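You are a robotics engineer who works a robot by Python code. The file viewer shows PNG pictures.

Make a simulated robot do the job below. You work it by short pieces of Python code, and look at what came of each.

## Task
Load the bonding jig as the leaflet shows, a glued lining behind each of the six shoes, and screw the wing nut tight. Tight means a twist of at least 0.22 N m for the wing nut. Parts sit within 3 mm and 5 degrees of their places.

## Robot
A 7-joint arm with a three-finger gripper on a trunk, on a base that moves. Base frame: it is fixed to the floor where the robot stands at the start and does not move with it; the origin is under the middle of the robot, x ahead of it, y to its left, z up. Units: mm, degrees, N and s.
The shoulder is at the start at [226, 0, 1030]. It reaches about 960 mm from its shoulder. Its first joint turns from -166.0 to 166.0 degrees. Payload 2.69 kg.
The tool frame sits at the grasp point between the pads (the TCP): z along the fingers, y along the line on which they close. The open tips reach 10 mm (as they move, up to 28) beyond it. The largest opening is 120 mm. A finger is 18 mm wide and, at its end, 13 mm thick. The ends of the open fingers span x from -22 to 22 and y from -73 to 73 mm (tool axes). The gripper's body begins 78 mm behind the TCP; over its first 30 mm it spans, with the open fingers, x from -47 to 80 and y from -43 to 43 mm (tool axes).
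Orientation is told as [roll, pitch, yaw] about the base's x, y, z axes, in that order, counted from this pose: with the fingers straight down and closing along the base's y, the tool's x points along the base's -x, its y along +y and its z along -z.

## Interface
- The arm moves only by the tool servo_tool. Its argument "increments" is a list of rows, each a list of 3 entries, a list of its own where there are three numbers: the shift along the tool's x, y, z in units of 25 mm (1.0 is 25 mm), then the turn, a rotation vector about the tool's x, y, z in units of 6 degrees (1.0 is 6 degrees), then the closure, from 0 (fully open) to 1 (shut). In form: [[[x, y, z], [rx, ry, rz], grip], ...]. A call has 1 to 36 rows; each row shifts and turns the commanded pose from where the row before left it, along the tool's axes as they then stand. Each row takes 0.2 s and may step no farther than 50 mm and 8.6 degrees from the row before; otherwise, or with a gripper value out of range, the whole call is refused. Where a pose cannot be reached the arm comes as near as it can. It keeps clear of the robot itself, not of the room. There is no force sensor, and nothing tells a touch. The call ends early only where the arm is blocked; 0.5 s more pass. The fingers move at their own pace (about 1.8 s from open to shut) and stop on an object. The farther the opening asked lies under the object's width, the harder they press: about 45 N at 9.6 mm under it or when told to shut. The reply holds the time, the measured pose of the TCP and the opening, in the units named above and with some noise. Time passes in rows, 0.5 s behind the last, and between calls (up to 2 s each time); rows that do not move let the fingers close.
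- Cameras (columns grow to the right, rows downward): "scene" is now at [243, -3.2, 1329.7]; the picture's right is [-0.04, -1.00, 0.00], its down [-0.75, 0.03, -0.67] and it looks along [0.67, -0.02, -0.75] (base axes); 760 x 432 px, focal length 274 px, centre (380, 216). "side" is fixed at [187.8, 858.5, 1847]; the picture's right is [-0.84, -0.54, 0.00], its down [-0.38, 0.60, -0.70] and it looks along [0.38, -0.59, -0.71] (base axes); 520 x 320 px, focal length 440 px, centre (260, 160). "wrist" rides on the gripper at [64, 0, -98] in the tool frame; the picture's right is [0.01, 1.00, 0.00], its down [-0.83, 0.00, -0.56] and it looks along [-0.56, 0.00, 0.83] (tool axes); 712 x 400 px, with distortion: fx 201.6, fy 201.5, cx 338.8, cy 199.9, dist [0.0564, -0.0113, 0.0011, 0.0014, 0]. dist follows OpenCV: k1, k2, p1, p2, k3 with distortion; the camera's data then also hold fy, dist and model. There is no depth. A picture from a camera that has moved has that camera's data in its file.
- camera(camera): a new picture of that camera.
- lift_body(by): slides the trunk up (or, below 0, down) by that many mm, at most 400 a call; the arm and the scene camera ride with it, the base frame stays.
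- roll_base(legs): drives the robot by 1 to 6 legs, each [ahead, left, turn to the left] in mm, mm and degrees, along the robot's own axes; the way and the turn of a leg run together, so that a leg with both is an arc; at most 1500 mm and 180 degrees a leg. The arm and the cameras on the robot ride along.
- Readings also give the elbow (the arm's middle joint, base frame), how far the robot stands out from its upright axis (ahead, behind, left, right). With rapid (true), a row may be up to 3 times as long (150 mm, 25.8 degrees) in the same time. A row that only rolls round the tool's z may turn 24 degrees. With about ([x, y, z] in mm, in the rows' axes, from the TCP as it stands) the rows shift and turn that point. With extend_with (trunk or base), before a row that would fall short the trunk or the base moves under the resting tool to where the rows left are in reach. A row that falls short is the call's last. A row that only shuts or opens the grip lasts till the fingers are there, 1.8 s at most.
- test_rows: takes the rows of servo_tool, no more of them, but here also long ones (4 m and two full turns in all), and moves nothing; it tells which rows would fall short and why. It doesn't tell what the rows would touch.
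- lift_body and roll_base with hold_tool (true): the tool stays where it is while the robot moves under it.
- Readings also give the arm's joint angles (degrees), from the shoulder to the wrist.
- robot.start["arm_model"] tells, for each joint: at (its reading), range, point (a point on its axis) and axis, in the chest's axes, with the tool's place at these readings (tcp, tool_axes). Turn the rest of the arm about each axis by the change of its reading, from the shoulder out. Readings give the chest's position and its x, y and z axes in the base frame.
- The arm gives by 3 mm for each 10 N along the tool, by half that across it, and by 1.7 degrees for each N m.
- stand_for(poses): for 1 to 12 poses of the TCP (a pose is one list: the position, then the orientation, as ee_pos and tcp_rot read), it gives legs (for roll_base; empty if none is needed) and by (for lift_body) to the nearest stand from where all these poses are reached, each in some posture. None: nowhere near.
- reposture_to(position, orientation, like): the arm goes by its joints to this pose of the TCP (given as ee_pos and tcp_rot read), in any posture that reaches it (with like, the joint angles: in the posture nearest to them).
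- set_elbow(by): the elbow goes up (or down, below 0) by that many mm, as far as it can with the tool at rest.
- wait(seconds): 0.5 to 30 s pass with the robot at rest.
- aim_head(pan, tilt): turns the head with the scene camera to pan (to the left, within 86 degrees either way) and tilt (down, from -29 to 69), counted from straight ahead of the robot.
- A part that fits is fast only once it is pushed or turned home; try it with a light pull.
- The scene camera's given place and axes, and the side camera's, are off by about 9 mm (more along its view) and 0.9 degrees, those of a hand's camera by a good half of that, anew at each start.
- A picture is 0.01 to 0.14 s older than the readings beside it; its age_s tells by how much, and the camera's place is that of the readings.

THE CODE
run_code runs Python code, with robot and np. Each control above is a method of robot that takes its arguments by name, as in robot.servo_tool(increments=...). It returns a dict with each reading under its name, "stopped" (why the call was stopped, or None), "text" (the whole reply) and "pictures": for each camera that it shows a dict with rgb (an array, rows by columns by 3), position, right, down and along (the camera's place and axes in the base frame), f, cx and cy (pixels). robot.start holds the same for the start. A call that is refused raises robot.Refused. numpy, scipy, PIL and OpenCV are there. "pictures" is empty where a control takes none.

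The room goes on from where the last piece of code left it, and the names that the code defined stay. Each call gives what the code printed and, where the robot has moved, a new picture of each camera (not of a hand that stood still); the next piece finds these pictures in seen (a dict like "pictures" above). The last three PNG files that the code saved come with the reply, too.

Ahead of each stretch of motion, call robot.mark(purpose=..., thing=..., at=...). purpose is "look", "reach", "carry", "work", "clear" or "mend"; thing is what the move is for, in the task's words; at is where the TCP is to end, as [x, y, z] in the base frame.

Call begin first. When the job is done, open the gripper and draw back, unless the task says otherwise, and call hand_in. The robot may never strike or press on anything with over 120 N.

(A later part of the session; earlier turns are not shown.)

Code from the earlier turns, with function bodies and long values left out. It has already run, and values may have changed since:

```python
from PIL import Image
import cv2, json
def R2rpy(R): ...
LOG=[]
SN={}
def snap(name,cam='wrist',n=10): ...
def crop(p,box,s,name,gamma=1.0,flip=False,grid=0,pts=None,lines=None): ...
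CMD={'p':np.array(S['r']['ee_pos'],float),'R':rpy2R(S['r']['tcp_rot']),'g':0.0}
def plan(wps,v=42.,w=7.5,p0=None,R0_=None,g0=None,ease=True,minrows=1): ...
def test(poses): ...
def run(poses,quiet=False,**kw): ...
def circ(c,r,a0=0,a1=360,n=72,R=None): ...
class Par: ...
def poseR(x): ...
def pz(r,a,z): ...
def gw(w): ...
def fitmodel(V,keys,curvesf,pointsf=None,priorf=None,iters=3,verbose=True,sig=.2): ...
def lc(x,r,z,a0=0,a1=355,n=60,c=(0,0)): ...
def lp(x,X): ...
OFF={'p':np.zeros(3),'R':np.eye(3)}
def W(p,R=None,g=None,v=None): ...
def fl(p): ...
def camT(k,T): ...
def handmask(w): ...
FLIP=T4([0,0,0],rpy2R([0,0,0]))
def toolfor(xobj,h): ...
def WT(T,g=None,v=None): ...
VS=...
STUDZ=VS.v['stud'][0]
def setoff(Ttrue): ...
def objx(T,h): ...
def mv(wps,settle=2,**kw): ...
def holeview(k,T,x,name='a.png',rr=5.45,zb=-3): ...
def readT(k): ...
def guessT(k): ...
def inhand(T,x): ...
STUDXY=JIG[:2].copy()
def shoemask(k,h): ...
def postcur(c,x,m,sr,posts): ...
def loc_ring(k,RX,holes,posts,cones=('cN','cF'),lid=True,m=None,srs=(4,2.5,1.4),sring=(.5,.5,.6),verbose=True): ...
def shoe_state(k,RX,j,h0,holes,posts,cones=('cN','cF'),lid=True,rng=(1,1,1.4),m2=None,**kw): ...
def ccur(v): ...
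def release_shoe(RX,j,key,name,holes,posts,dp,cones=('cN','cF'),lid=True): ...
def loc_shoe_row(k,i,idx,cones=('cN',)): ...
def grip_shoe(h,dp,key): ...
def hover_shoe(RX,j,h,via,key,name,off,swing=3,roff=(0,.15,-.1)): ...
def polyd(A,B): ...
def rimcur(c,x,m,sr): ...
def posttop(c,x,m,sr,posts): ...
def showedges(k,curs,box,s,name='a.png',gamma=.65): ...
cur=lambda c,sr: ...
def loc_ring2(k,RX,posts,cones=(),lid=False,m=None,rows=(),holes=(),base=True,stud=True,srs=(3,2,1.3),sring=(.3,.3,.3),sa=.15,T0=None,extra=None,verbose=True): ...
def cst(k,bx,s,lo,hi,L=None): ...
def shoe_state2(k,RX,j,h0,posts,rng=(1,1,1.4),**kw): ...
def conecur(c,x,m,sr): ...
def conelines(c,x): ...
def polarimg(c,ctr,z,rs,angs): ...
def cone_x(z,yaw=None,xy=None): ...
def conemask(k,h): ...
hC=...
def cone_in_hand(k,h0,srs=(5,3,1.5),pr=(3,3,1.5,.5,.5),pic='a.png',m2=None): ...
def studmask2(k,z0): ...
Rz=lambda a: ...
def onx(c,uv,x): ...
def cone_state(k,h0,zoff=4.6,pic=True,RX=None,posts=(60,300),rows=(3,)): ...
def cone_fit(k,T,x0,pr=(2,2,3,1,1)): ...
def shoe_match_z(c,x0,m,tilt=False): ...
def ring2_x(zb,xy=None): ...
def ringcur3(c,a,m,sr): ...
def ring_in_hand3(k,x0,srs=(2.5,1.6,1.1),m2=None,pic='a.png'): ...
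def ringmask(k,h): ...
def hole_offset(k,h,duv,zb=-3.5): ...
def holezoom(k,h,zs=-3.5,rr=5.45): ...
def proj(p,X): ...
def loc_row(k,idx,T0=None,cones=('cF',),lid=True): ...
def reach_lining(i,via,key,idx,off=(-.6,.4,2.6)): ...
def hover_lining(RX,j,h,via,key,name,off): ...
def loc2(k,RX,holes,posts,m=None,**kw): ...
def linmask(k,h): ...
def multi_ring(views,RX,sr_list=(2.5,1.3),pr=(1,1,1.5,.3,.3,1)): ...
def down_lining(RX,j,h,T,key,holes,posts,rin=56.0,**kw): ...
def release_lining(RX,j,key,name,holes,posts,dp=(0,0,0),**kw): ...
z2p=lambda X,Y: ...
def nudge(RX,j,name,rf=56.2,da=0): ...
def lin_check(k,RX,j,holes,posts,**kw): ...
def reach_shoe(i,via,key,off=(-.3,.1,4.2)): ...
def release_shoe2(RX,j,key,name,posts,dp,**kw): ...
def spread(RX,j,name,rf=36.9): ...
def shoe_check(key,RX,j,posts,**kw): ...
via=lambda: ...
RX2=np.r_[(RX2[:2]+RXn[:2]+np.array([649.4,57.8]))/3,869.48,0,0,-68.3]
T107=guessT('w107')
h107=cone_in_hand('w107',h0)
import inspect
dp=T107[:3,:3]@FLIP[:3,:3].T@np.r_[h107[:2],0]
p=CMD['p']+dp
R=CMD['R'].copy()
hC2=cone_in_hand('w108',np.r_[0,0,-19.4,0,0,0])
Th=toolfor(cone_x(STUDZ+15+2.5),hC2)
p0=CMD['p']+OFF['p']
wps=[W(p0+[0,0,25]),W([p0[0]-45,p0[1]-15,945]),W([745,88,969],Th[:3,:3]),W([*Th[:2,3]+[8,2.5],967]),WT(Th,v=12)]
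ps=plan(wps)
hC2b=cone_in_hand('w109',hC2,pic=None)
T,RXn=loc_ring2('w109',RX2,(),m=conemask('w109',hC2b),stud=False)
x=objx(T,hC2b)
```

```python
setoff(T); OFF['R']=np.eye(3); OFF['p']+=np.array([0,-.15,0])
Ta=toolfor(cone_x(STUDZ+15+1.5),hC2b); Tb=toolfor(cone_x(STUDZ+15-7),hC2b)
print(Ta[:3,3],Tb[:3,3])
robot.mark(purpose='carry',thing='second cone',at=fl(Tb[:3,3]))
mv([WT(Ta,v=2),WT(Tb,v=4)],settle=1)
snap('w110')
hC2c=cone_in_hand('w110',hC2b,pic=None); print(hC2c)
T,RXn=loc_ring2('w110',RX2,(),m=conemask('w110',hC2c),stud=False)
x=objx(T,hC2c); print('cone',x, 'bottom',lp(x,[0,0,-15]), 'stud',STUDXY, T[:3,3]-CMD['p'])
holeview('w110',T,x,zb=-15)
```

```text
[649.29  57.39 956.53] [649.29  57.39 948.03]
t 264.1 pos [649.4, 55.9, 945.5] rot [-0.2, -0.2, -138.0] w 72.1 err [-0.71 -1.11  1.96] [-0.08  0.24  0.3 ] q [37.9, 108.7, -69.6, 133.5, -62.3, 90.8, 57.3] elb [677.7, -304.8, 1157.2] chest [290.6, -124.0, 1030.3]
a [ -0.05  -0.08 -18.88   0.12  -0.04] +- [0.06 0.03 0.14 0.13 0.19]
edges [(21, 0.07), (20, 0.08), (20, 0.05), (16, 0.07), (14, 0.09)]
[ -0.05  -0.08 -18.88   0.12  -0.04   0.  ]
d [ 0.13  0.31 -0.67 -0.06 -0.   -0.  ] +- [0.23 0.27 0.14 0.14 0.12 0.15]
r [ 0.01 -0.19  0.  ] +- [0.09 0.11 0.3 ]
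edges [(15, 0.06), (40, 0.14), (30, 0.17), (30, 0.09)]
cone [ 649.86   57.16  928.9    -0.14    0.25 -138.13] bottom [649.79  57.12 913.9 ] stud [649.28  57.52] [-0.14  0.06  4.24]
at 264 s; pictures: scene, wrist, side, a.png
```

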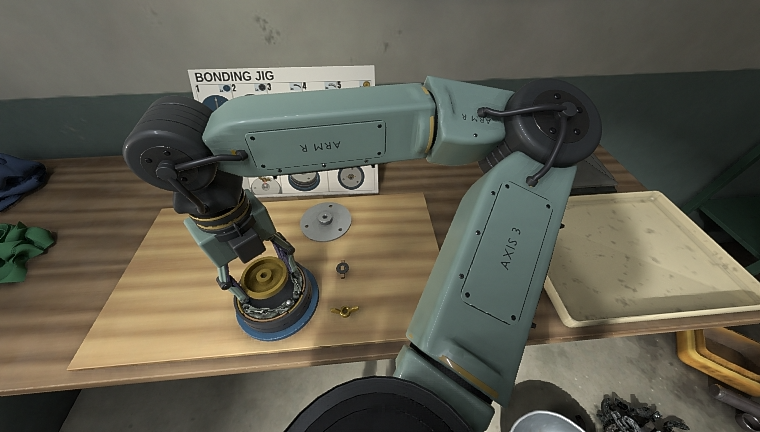

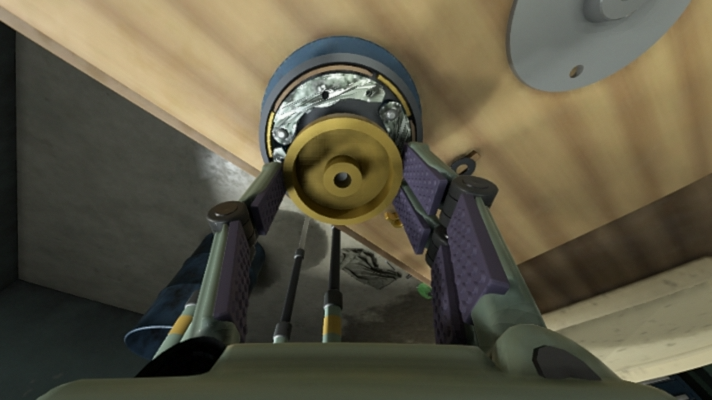

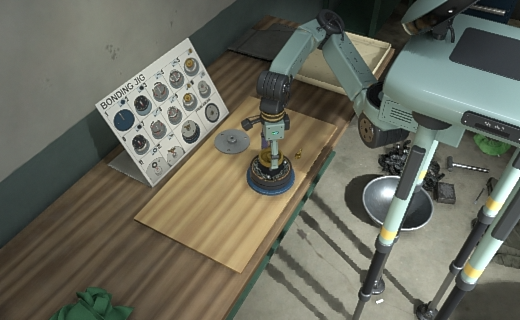

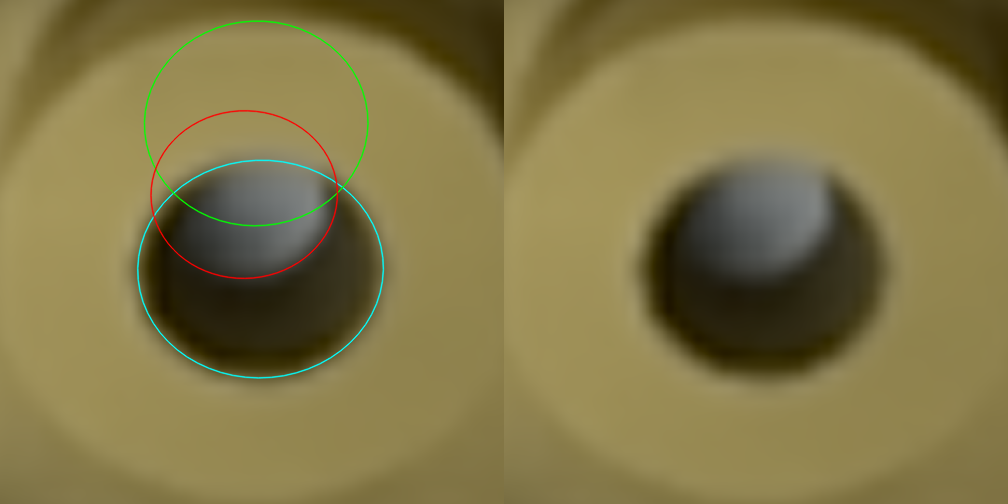

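```python
setoff(T); OFF['R']=np.eye(3)
zc=RX2[2]+45.9+hC2c[2]
Tb=toolfor(cone_x(zc,xy=(STUDXY+RX2[:2])/2),hC2c); print(Tb[:3,3])
robot.mark(purpose='carry',thing='second cone',at=fl(Tb[:3,3]))
mv([WT(Tb,v=7)],settle=1)
snap('w111')
hC2d=cone_in_hand('w111',hC2c,pic=None,m2=studmask2('w111',zc)); print(hC2d)
T,RXn=loc_ring2('w111',RX2,(),m=conemask('w111',hC2d),stud=False)
x=objx(T,hC2d); print('cone',x, 'bottom',lp(x,[0,0,-15]), 'stud',STUDXY, T[:3,3]-CMD['p'], T[2,3]-RX2[2])
crop(SN['w111'],(200,20,480,260),4,'a.png',gamma=.75)
```

```text
[649.14  57.56 915.38]
t 266.2 pos [650.0, 56.3, 912.8] rot [-0.1, -0.1, -138.0] w 71.8 err [ 0.72 -1.2   1.66] [-0.11  0.09  0.3 ] q [37.6, 107.3, -74.3, 135.9, -66.8, 87.9, 58.4] elb [681.8, -303.5, 1145.9] chest [290.8, -124.0, 1030.2]
a [ -0.16  -0.03 -18.29  -0.1   -0.64] +- [0.07 0.04 0.2  0.15 0.27]
edges [(26, 0.16), (20, 0.07), (20, 0.03), (0, None), (2, 0.05)]
[ -0.16  -0.03 -18.29  -0.1   -0.64   0.  ]
d [-0.44  0.11 -0.   -0.07 -0.14 -0.  ] +- [0.14 0.12 0.06 0.08 0.09 0.15]
r [ 0.05 -0.16  0.  ] +- [0.08 0.07 0.3 ]
edges [(40, 0.07), (40, 0.15), (28, 0.12), (30, 0.15)]
cone [ 649.73   57.16  897.34   -0.41    0.63 -138.14] bottom [649.56  57.05 882.34] stud [649.28  57.52] [ 0.38 -0.45  4.48] 46.14355366356904
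at 266 s; pictures: scene, wrist, side, a.png
```

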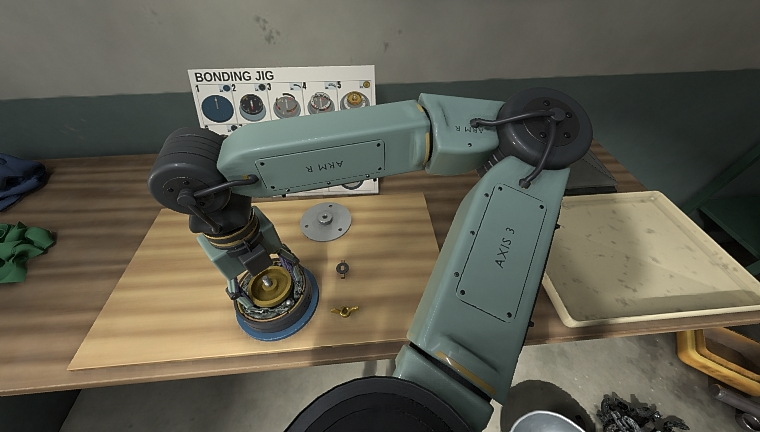

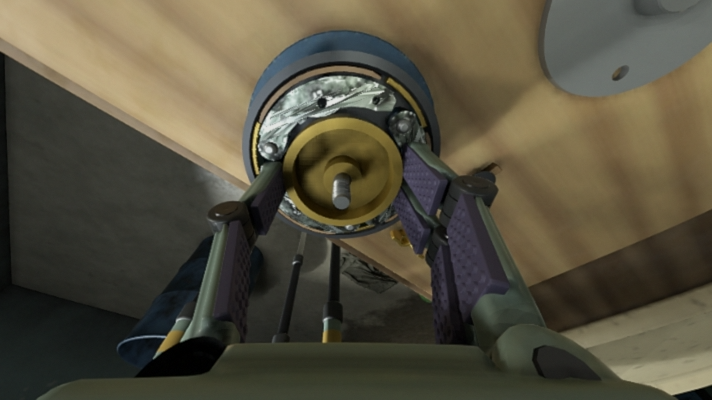

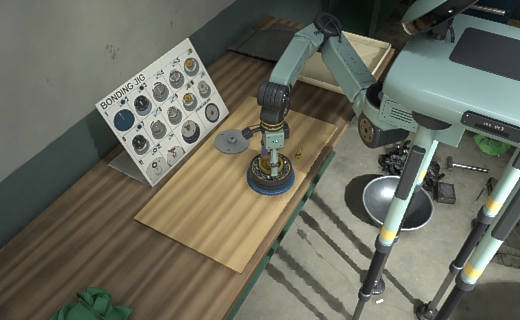

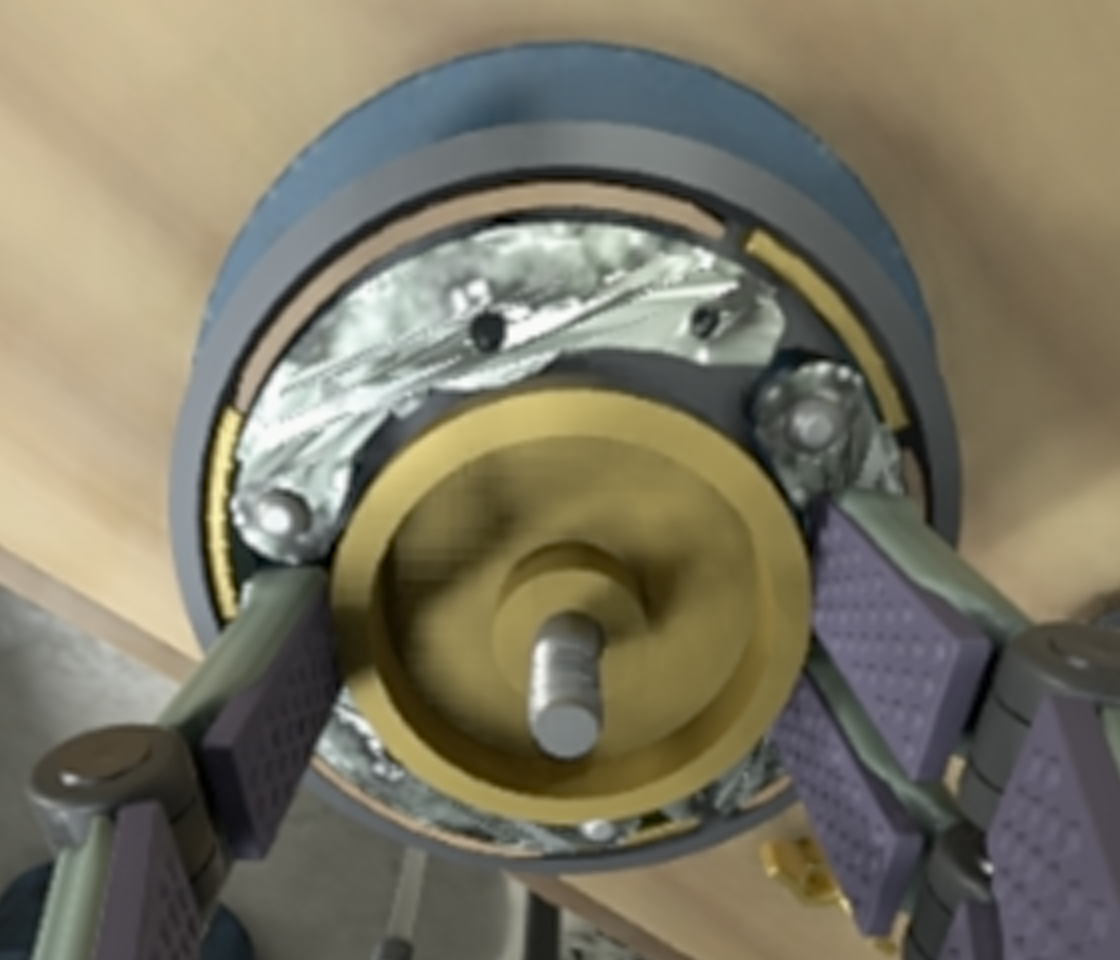

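```python
robot.mark(purpose='clear',thing='second cone',at=fl(T[:3,3]))
p=CMD['p'].copy(); R=CMD['R'].copy()
run([(p,R,gw(75)),(p+[0,0,1],R,gw(80))])
snap('w112')
m=np.zeros((400,712),bool)
T,RXn=loc_ring2('w112',RX2,(),stud=True)
x=cone_fit('w112',T,np.r_[STUDXY,RX2[2]+16.2,0,0,0]); print(x, x[2]-RX2[2])
c=camT('w112',T)
crop(SN['w112'],(220,20,460,260),4,'a.png',gamma=.75,lines=conelines(c,x)[:4])
```

```text
t 266.9 pos [648.5, 55.7, 914.0] rot [-0.1, -0.1, -138.0] w 80.2 err [-0.78 -1.8   1.86] [-0.11  0.09  0.3 ] q [37.6, 107.4, -74.2, 135.9, -66.7, 87.9, 58.4] elb [681.8, -303.5, 1145.9] chest [290.6, -124.1, 1030.3]
d [ 0.34  0.48 -0.92 -0.15  0.02 -0.  ] +- [0.08 0.09 0.05 0.06 0.05 0.15]
r [ 0.16 -0.1  -0.  ] +- [0.05 0.06 0.3 ]
edges [(41, 0.09), (40, 0.13), (28, 0.15), (10, 0.49), (30, 0.19)]
a [649.06  58.23 885.57  -0.11   0.23] +- [0.05 0.04 0.13 0.18 0.18]
edges [(37, 0.1), (15, 0.24), (20, 0.05), (0, None), (3, 0.12)]
cone top over floor 14.886158600404087
[649.06  58.23 885.57  -0.11   0.23   0.  ] 16.086158600404133
at 267 s; pictures: scene, wrist, side, a.png
```

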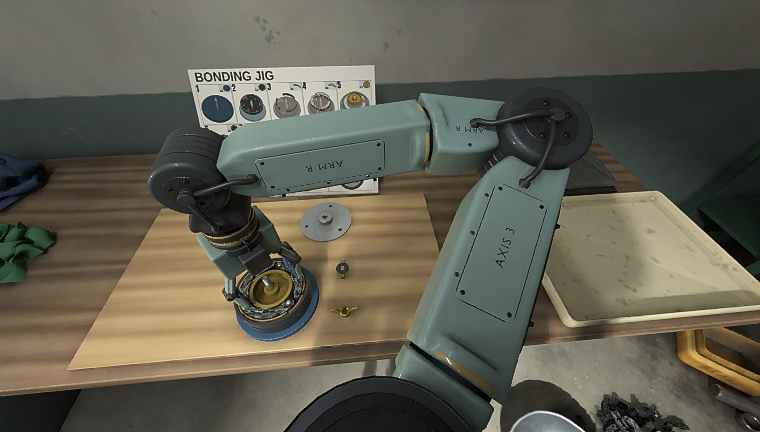

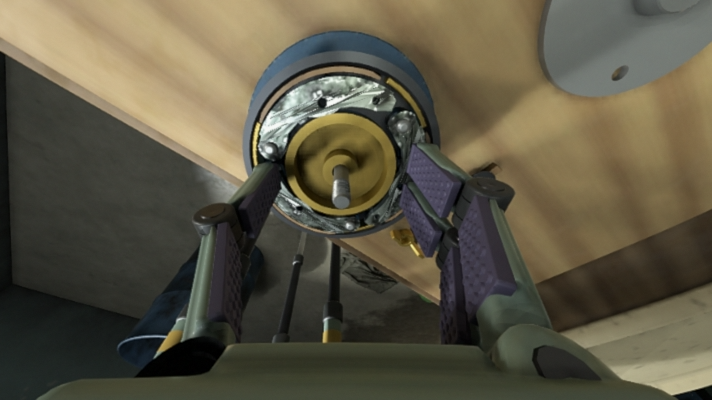

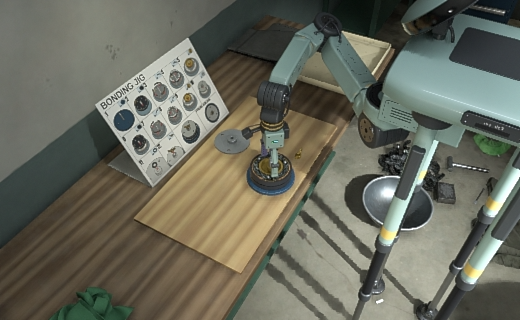

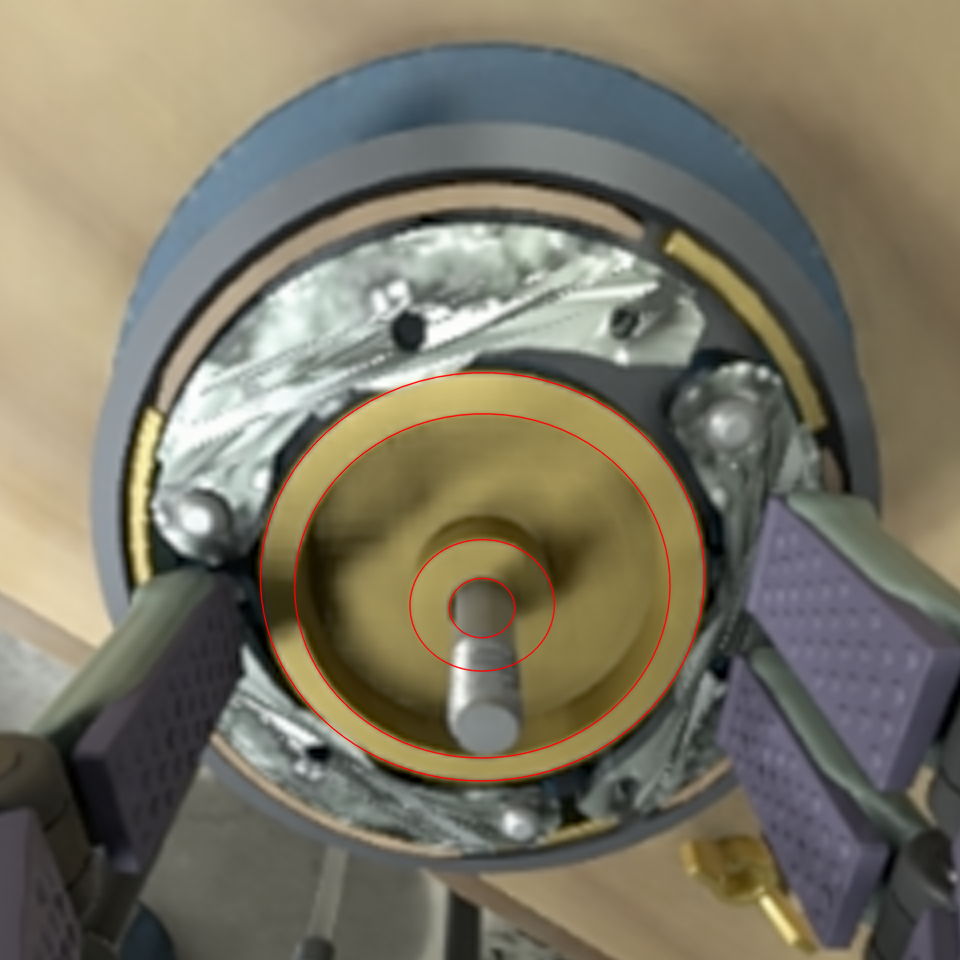

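```python
print([k for k in SN if not k.startswith('w')])
print(VS.v['lid'],VS.v['lidh'])
for k in ['w%d'%i for i in range(1,12)]:
    if k in SN: print(k,SN[k]['tcp'],R2rpy(SN[k]['R']))
import os; print([f for f in os.listdir('.') if f.endswith('.png')])
```

```text
['s1', 'd1', 's2', 'd2', 's3', 'd3', 's4', 'd4', 's8', 'd8', 's14', 's15', 's17', 's20', 's22', 's40', 's41', 'd41', 's60', 'd60', 's63', 'd63']
[843.52 -13.82 836.84  60.16] [ -9.28  46.43   4.34 849.16  13.     5.54]
w1 [ 567.4  138.2 1051.1] [-0.  -0.1 -0.1]
w2 [ 996.1   57.6 1029. ] [ -0.2 -32.1   0.1]
w3 [663.7  39.7 950.5] [ -0.   -0.1 -79.9]
w4 [ 715.  -281.9  896. ] [  2.5   9.4 -71.3]
w5 [ 711.9 -273.3  865.8] [  2.2   8.8 -72. ]
w6 [ 712.1 -271.1  865.7] [  2.6   8.2 -71.5]
w7 [ 713.8 -246.6  935. ] [  0.4  -0.2 -75.8]
w8 [710.1  48.9 964.3] [ -4.9  -0.9 -97.9]
w9 [714.5  48.3 957.1] [ -5.5  -0.6 -97.2]
w10 [714.3  48.5 957.1] [ -5.5  -0.6 -97.2]
w11 [712.9  49.6 956. ] [ -5.5  -0.6 -97.2]
['t.png', 'a.png', 'c.png', 'b.png']
at 267 s; pictures: none, as the robot has not moved
```

```python
k='w2'; c=camT(k,readT(k))
P0=np.array([940,0,831.]); up=np.array([144,0,256.]); up/=np.linalg.norm(up)
s=4
ys=np.arange(300,-145,-1/s); us=np.arange(295,0,-1/s)
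Y,U=np.meshgrid(ys,us); X=P0+Y[...,None]*np.array([0,1,0])+U[...,None]*up
uv=proj(c,X.reshape(-1,3)).reshape(*Y.shape,2).astype(np.float32)
o=cv2.remap(SN[k]['f32'],uv[...,0],uv[...,1],cv2.INTER_CUBIC)
Image.fromarray(np.clip(o,0,255).astype(np.uint8)).save('a.png')
crop(SN['w107'],(380,0,712,320),4,'b.png',gamma=.8)
```

```text
at 267 s; pictures: a.png, b.png
```

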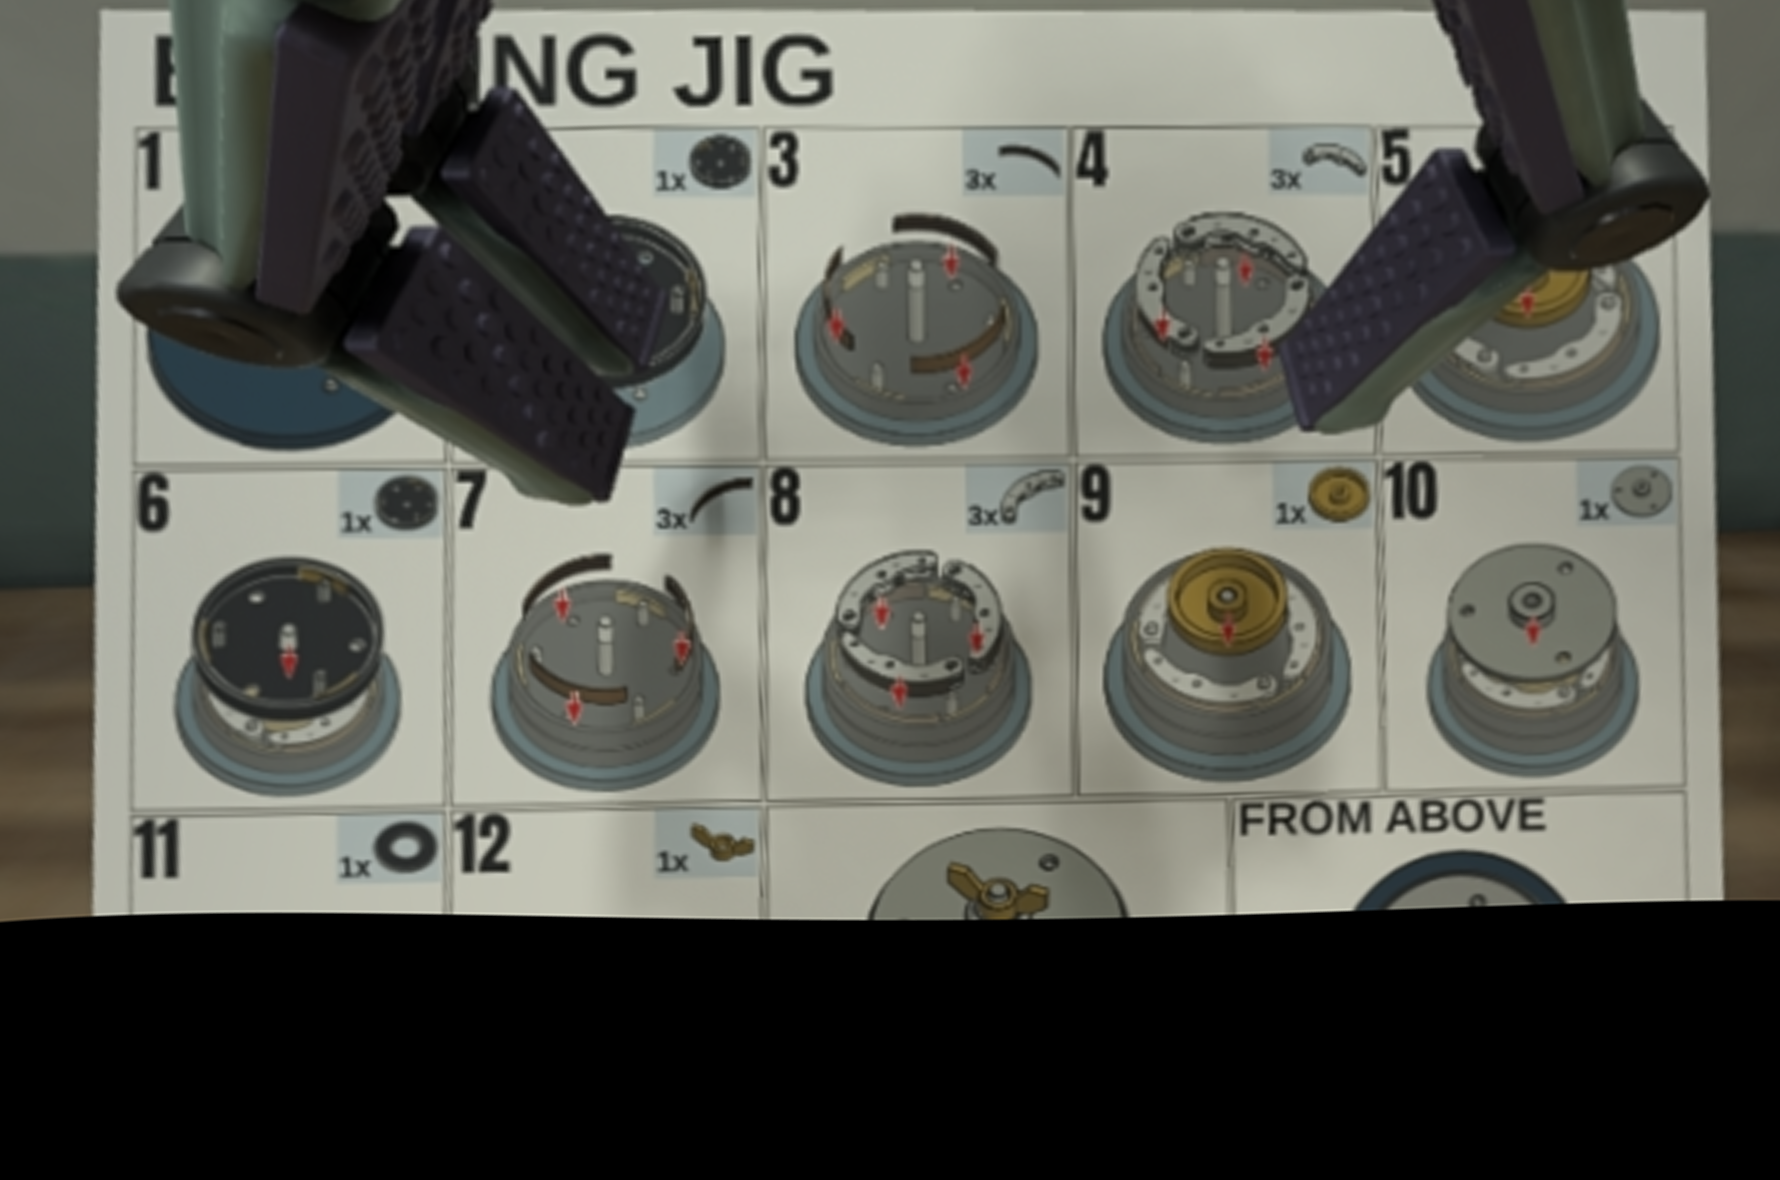

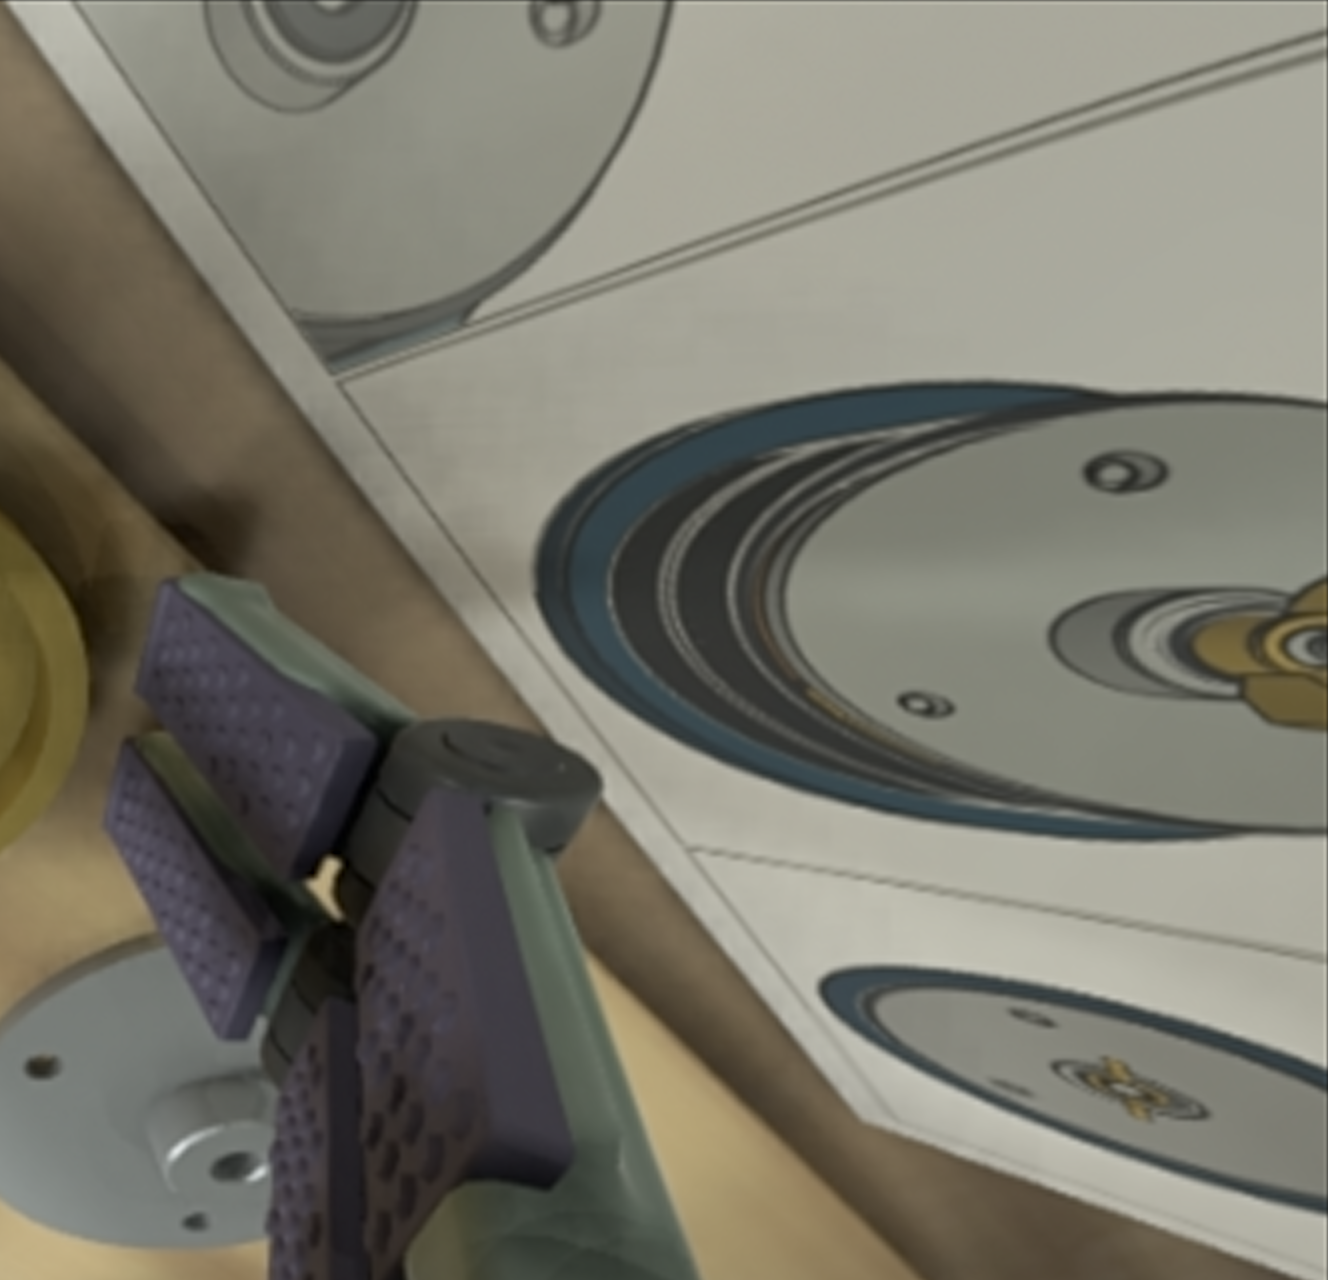

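```python
def rectL(k,y0,y1,u0,u1,s=6):
    c=camT(k,SN[k].get('T',readT(k)))
    ys=np.arange(y0,y1,-1/s); us=np.arange(u0,u1,-1/s)
    Y,U=np.meshgrid(ys,us); X=P0+Y[...,None]*np.array([0,1,0])+U[...,None]*up
    uv=proj(c,X.reshape(-1,3)).reshape(*Y.shape,2).astype(np.float32)
    return np.clip(cv2.remap(SN[k]['f32'],uv[...,0],uv[...,1],cv2.INTER_CUBIC),0,255).astype(np.uint8)
# which stored wrist pictures see the bottom row best?
best=[]
for k in SN:
    if not k.startswith('w'): continue
    try: c=camT(k,readT(k))
    except Exception: continue
    X=np.array([P0+[0,y,0]+up*u for y,u in ((50,50),(55,50),(50,55))]); uv=proj(c,X)
    if (uv[:,0]>30).all() and (uv[:,0]<680).all() and (uv[:,1]>30).all() and (uv[:,1]<330).all() and ((X[0]-c['position'])@c['along'])>0:
        sv=np.linalg.svd(np.c_[uv[1]-uv[0],uv[2]-uv[0]])[1]; best.append((round(sv[1]/5,2),k))
best.sort(reverse=True); print(best[:8])
Image.fromarray(np.vstack([rectL(k,300,-145,100,0,4) for _,k in best[:3]])).save('a.png')
```

```text
[(np.float64(1.43), 'w108'), (np.float64(1.42), 'w107'), (np.float64(1.08), 'w3'), (np.float64(0.42), 'w1')]
at 267 s; pictures: a.png
```

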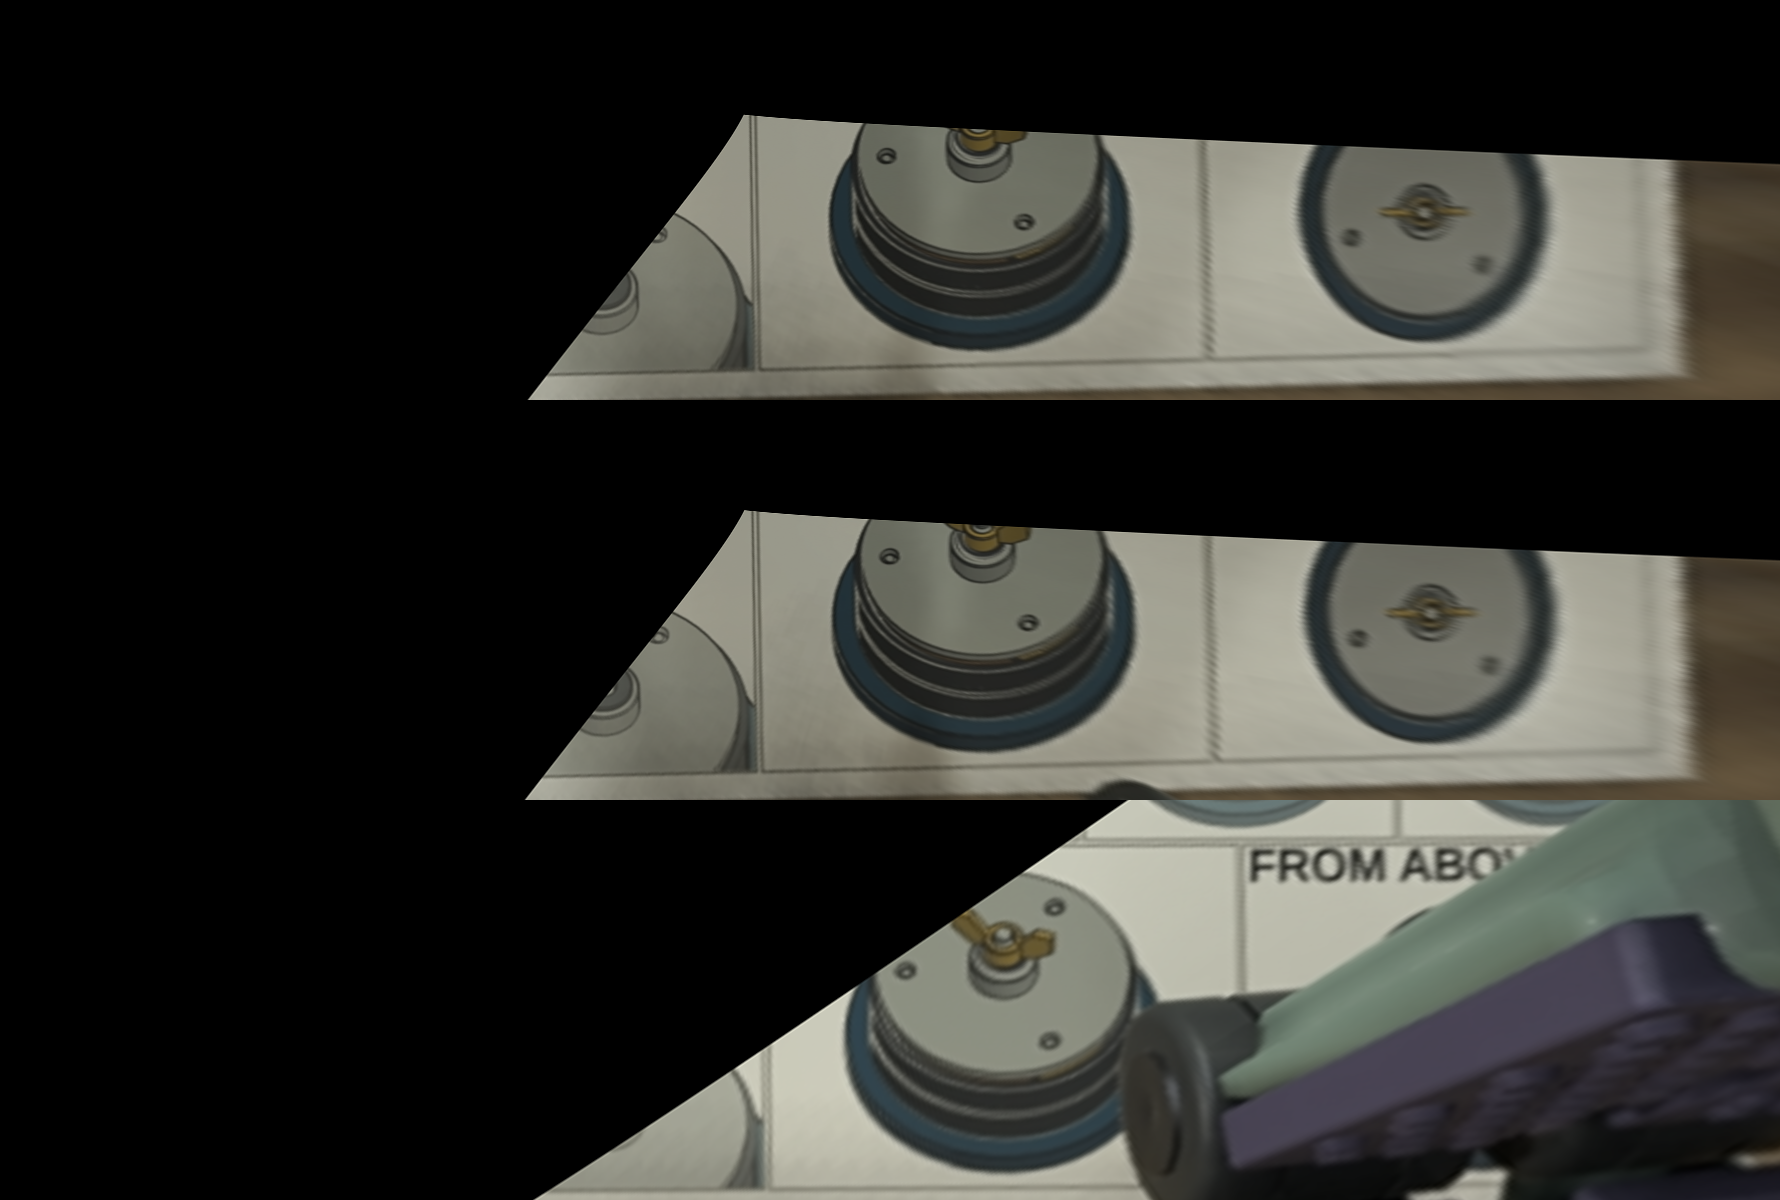

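```python
LIDR=60.16; LH=12.32
def lidlines(c,x):
    L=[(proj(c,lc(x,LIDR,0,0,360,120)),(255,0,0)),(proj(c,lc(x,13,LH,0,360)),(255,0,0)),(proj(c,lc(x,5.54,LH,0,360)),(255,0,0)),(proj(c,lc(x,13,0,0,360)),(0,255,255))]
    return L+[(proj(c,lc(x,4.34,0,0,360,30,c=pz(46.43,a,0)[:2])),(255,0,0)) for a in (0,120,240)]
def lidcur(c,x,m,sr,hub=True,span=95):
    cp=poseR(x).T@(c['position']-x[:3]); a=np.degrees(np.arctan2(-cp[1],-cp[0])); kw=dict(mask=m,srch=sr); k2=dict(mask=m,srch=min(sr,2.5))
    if np.hypot(*cp[:2])<LIDR: span=178
    else: span=min(178,180-np.degrees(np.arccos(LIDR/np.hypot(*cp[:2]))))
    o=[(c,lc(x,LIDR,0,a-span,a+span,90),kw)]+[(c,lc(x,4.34,0,0,350,14,c=pz(46.43,an,0)[:2]),k2) for an in (0,120,240)]
    if hub: o+=[(c,lc(x,5.54,LH,0,350,16),k2)]
    return o
XL0=np.r_[VS.v['lid'][:3],0,0,VS.v['lidh'][0]]
c=camT('w112',SN['w112']['T'])
crop(SN['w112'],(500,0,712,140),5,'a.png',gamma=.8,lines=lidlines(c,XL0))
OFF['p']=np.array([.2,-.7,3.9]); OFF['R']=np.eye(3)
yawl=-138.3
p0=CMD['p']+OFF['p']; pl=np.r_[XL0[:2],872.]
wps=[W(p0+[10,9,22],None,gw(80)),W([p0[0]+28,p0[1]+16,961],None,gw(76)),W([740,30,961],[0,0,yawl],gw(60)),W([*(pl[:2]+[-14,5]),915],None,gw(46)),W([*pl[:2],893],None,gw(44)),W(pl,None,gw(44),v=14)]
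psL=plan(wps); test(psL)
```

```text
10 rows: every row is in reach
at 267 s; pictures: scene, wrist, side, a.png
```

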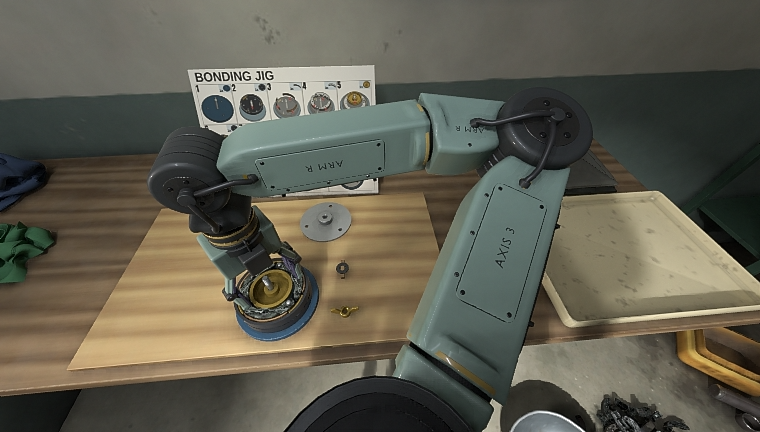

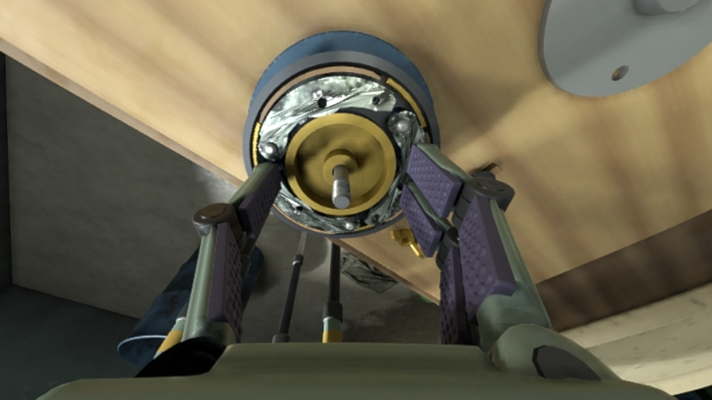

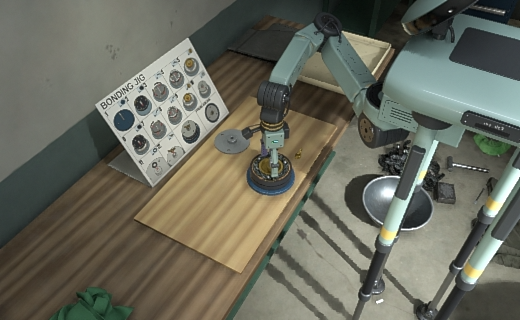

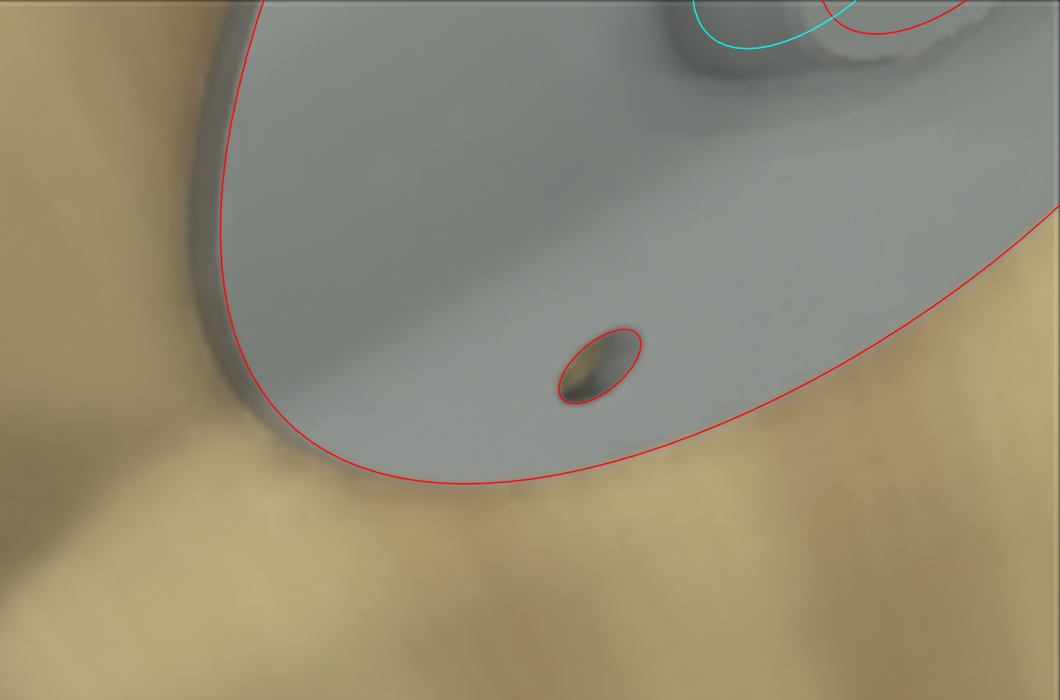

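```python
best=[]
for k in SN:
    if not k.startswith('w'): continue
    try: c=camT(k,SN[k].get('T',readT(k)))
    except Exception: continue
    X=circ([*XL0[:2],843],20); uv=proj(c,X); m=handmask(SN[k]['width'])
    if (uv[:,0]>5).all() and (uv[:,0]<705).all() and (uv[:,1]>5).all() and (uv[:,1]<330).all() and ((X[0]-c['position'])@c['along'])>0 and m[uv[:,1].astype(int),uv[:,0].astype(int)].mean()<.05:
        best.append((round(cv2.contourArea(uv.astype(np.float32))),k,'T' in SN[k]))
best.sort(reverse=True); print(best[:20])
ims=[]
for _,k,_2 in best[:24:4]:
    c=camT(k,SN[k].get('T',readT(k))); u=proj(c,[*XL0[:2],843])[0].astype(int)
    L=[(proj(c,lc(XL0,r,z,0,360)),col) for r,z,col in ((16,LH,(255,0,0)),(5.54,LH,(255,0,0)),(16,0,(0,255,255)))]
    ims.append(crop(SN[k],(u[0]-50,u[1]-40,u[0]+50,u[1]+40),5,'a.png',gamma=.8,lines=L))
Image.fromarray(np.vstack([np.hstack(ims[:3]),np.hstack(ims[3:6])])).save('a.png')
```

```text
[(2059, 'w14', True), (1940, 'w13', True), (1381, 'w38', True), (1295, 'w40', True), (1293, 'w39', True), (1266, 'w37', True), (1261, 'w21', True), (1208, 'w12', True), (1155, 'w20', True), (1121, 'w10', True), (1118, 'w11', True), (1116, 'w9', True), (1113, 'w17', True), (1019, 'w8', False), (679, 'w26', True), (675, 'w25', True), (669, 'w27', True), (667, 'w47', True), (663, 'w46', True), (661, 'w24', True)]
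at 267 s; pictures: a.png
```

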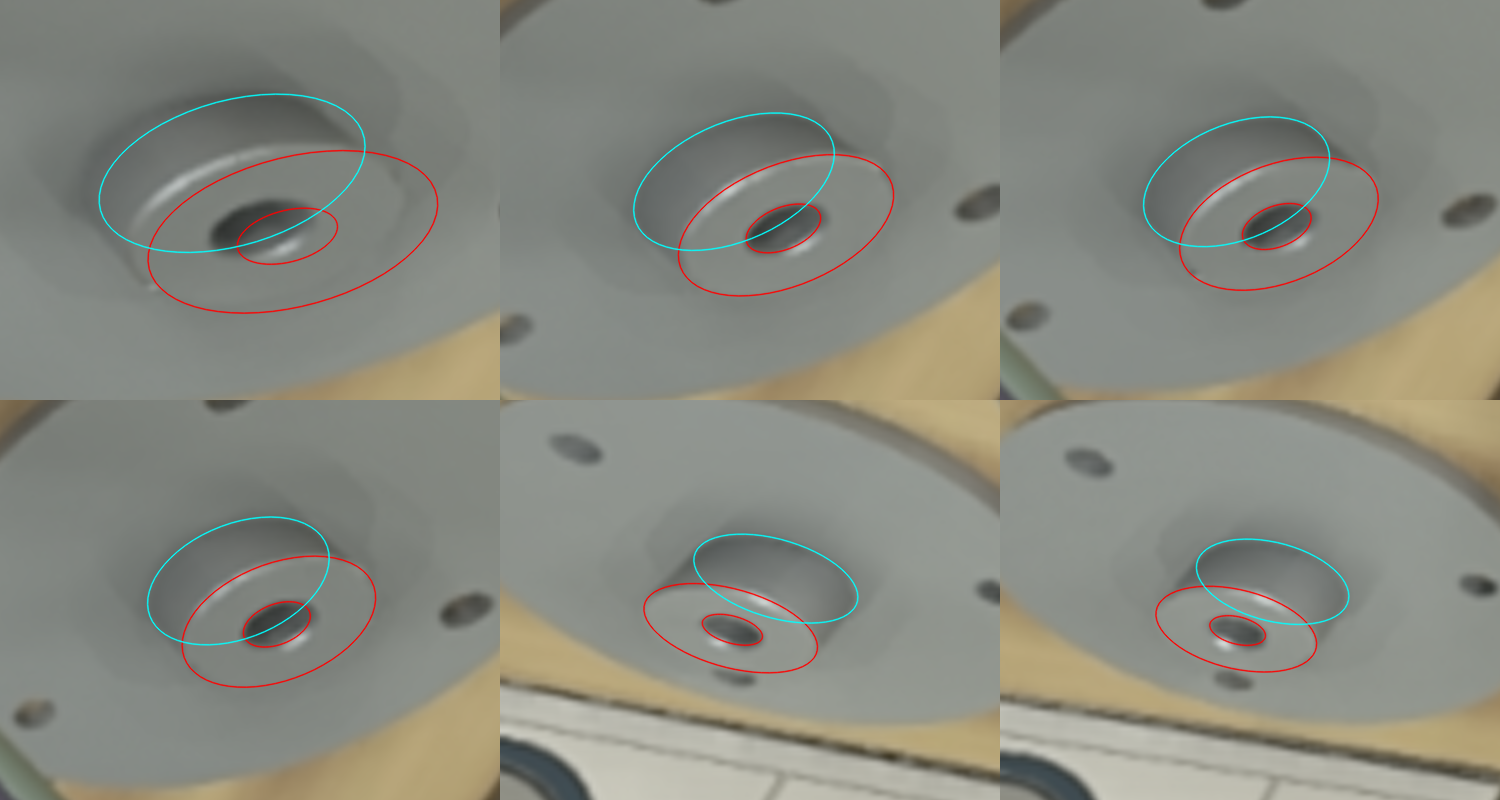

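```python
HUBR=16.
def lidlines(c,x):
    L=[(proj(c,lc(x,LIDR,0,0,360,120)),(255,0,0)),(proj(c,lc(x,HUBR,LH,0,360)),(255,0,0)),(proj(c,lc(x,5.54,LH,0,360)),(255,0,0)),(proj(c,lc(x,HUBR,0,0,360)),(0,255,255))]
    return L+[(proj(c,lc(x,4.34,0,0,360,30,c=pz(46.43,a,0)[:2])),(255,0,0)) for a in (0,120,240)]
pl=np.r_[XL0[:2],871.]
wps=[W(p0+[10,9,22],None,gw(80)),W([p0[0]+28,p0[1]+16,961],None,gw(76)),W([740,30,961],[0,0,yawl],gw(64)),W([*(pl[:2]+[-14,5]),915],None,gw(52)),W([*pl[:2],893],None,gw(50)),W(pl,None,gw(50),v=12)]
psL=plan(wps)
robot.mark(purpose='reach',thing='lid',at=fl(pl))
run(psL+[psL[-1]])
snap('w113')
def lid_in_hand(k,h0,srs=(6,3,1.5),pr=(3,3,1.5,.5,.5,2),pic='a.png',m2=None,hub=True):
    c=camT(k,FLIP); m=handmask(SN[k]['width']); Vv=Par(a=np.array(h0,float))
    if m2 is not None: m=m|m2
    def hubmask(h):
        mm=np.zeros((400,712),np.uint8); cv2.fillConvexPoly(mm,cv2.convexHull(np.round(proj(c,np.vstack([lc(h,HUBR+1,0),lc(h,HUBR+1,LH)]))).astype(np.int32)),1); return mm>0
    for sr in srs: fitmodel(Vv,['a'],lambda v:lidcur(c,v['a'],m,sr,hub),None,lambda v:(v['a']-h0)/np.array(pr),iters=2,verbose=sr==srs[-1])
    h=Vv.v['a'].copy()
    if pic: crop(SN[k],(190,40,490,300),4,pic,gamma=.8,lines=lidlines(c,h))
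    return h
Tg=guessT('w113'); h0=inhand(Tg,XL0); print(Tg[:3,3],h0)
h113=lid_in_hand('w113',h0); T113=toolfor(XL0,h113); print(h113,T113[:3,3],R2rpy(T113[:3,:3]))
```

```text
t 269.4 pos [843.7, -13.4, 867.8] rot [-0.3, -0.2, -138.0] w 50.1 err [ 0.38 -0.28  0.7 ] [0.09 0.35 0.3 ] q [42.0, 98.9, -85.1, 109.6, -79.7, 91.6, 26.2] elb [680.1, -336.1, 1085.8] chest [292.4, -125.0, 1027.6]
[844.19 -13.43 871.03] [  0.62  -0.   -34.19   0.26   0.23 128.86]
a [  1.74  -0.7  -34.15   0.15   0.25 128.67] +- [0.02 0.03 0.05 0.12 0.07 0.06]
edges [(61, 0.08), (14, 0.16), (14, 0.09), (14, 0.11), (16, 0.49)]
[  1.74  -0.7  -34.15   0.15   0.25 128.67] [845.45 -13.14 870.98] [  -0.15   -0.25 -137.96]
at 269 s; pictures: scene, wrist, side, a.png
```

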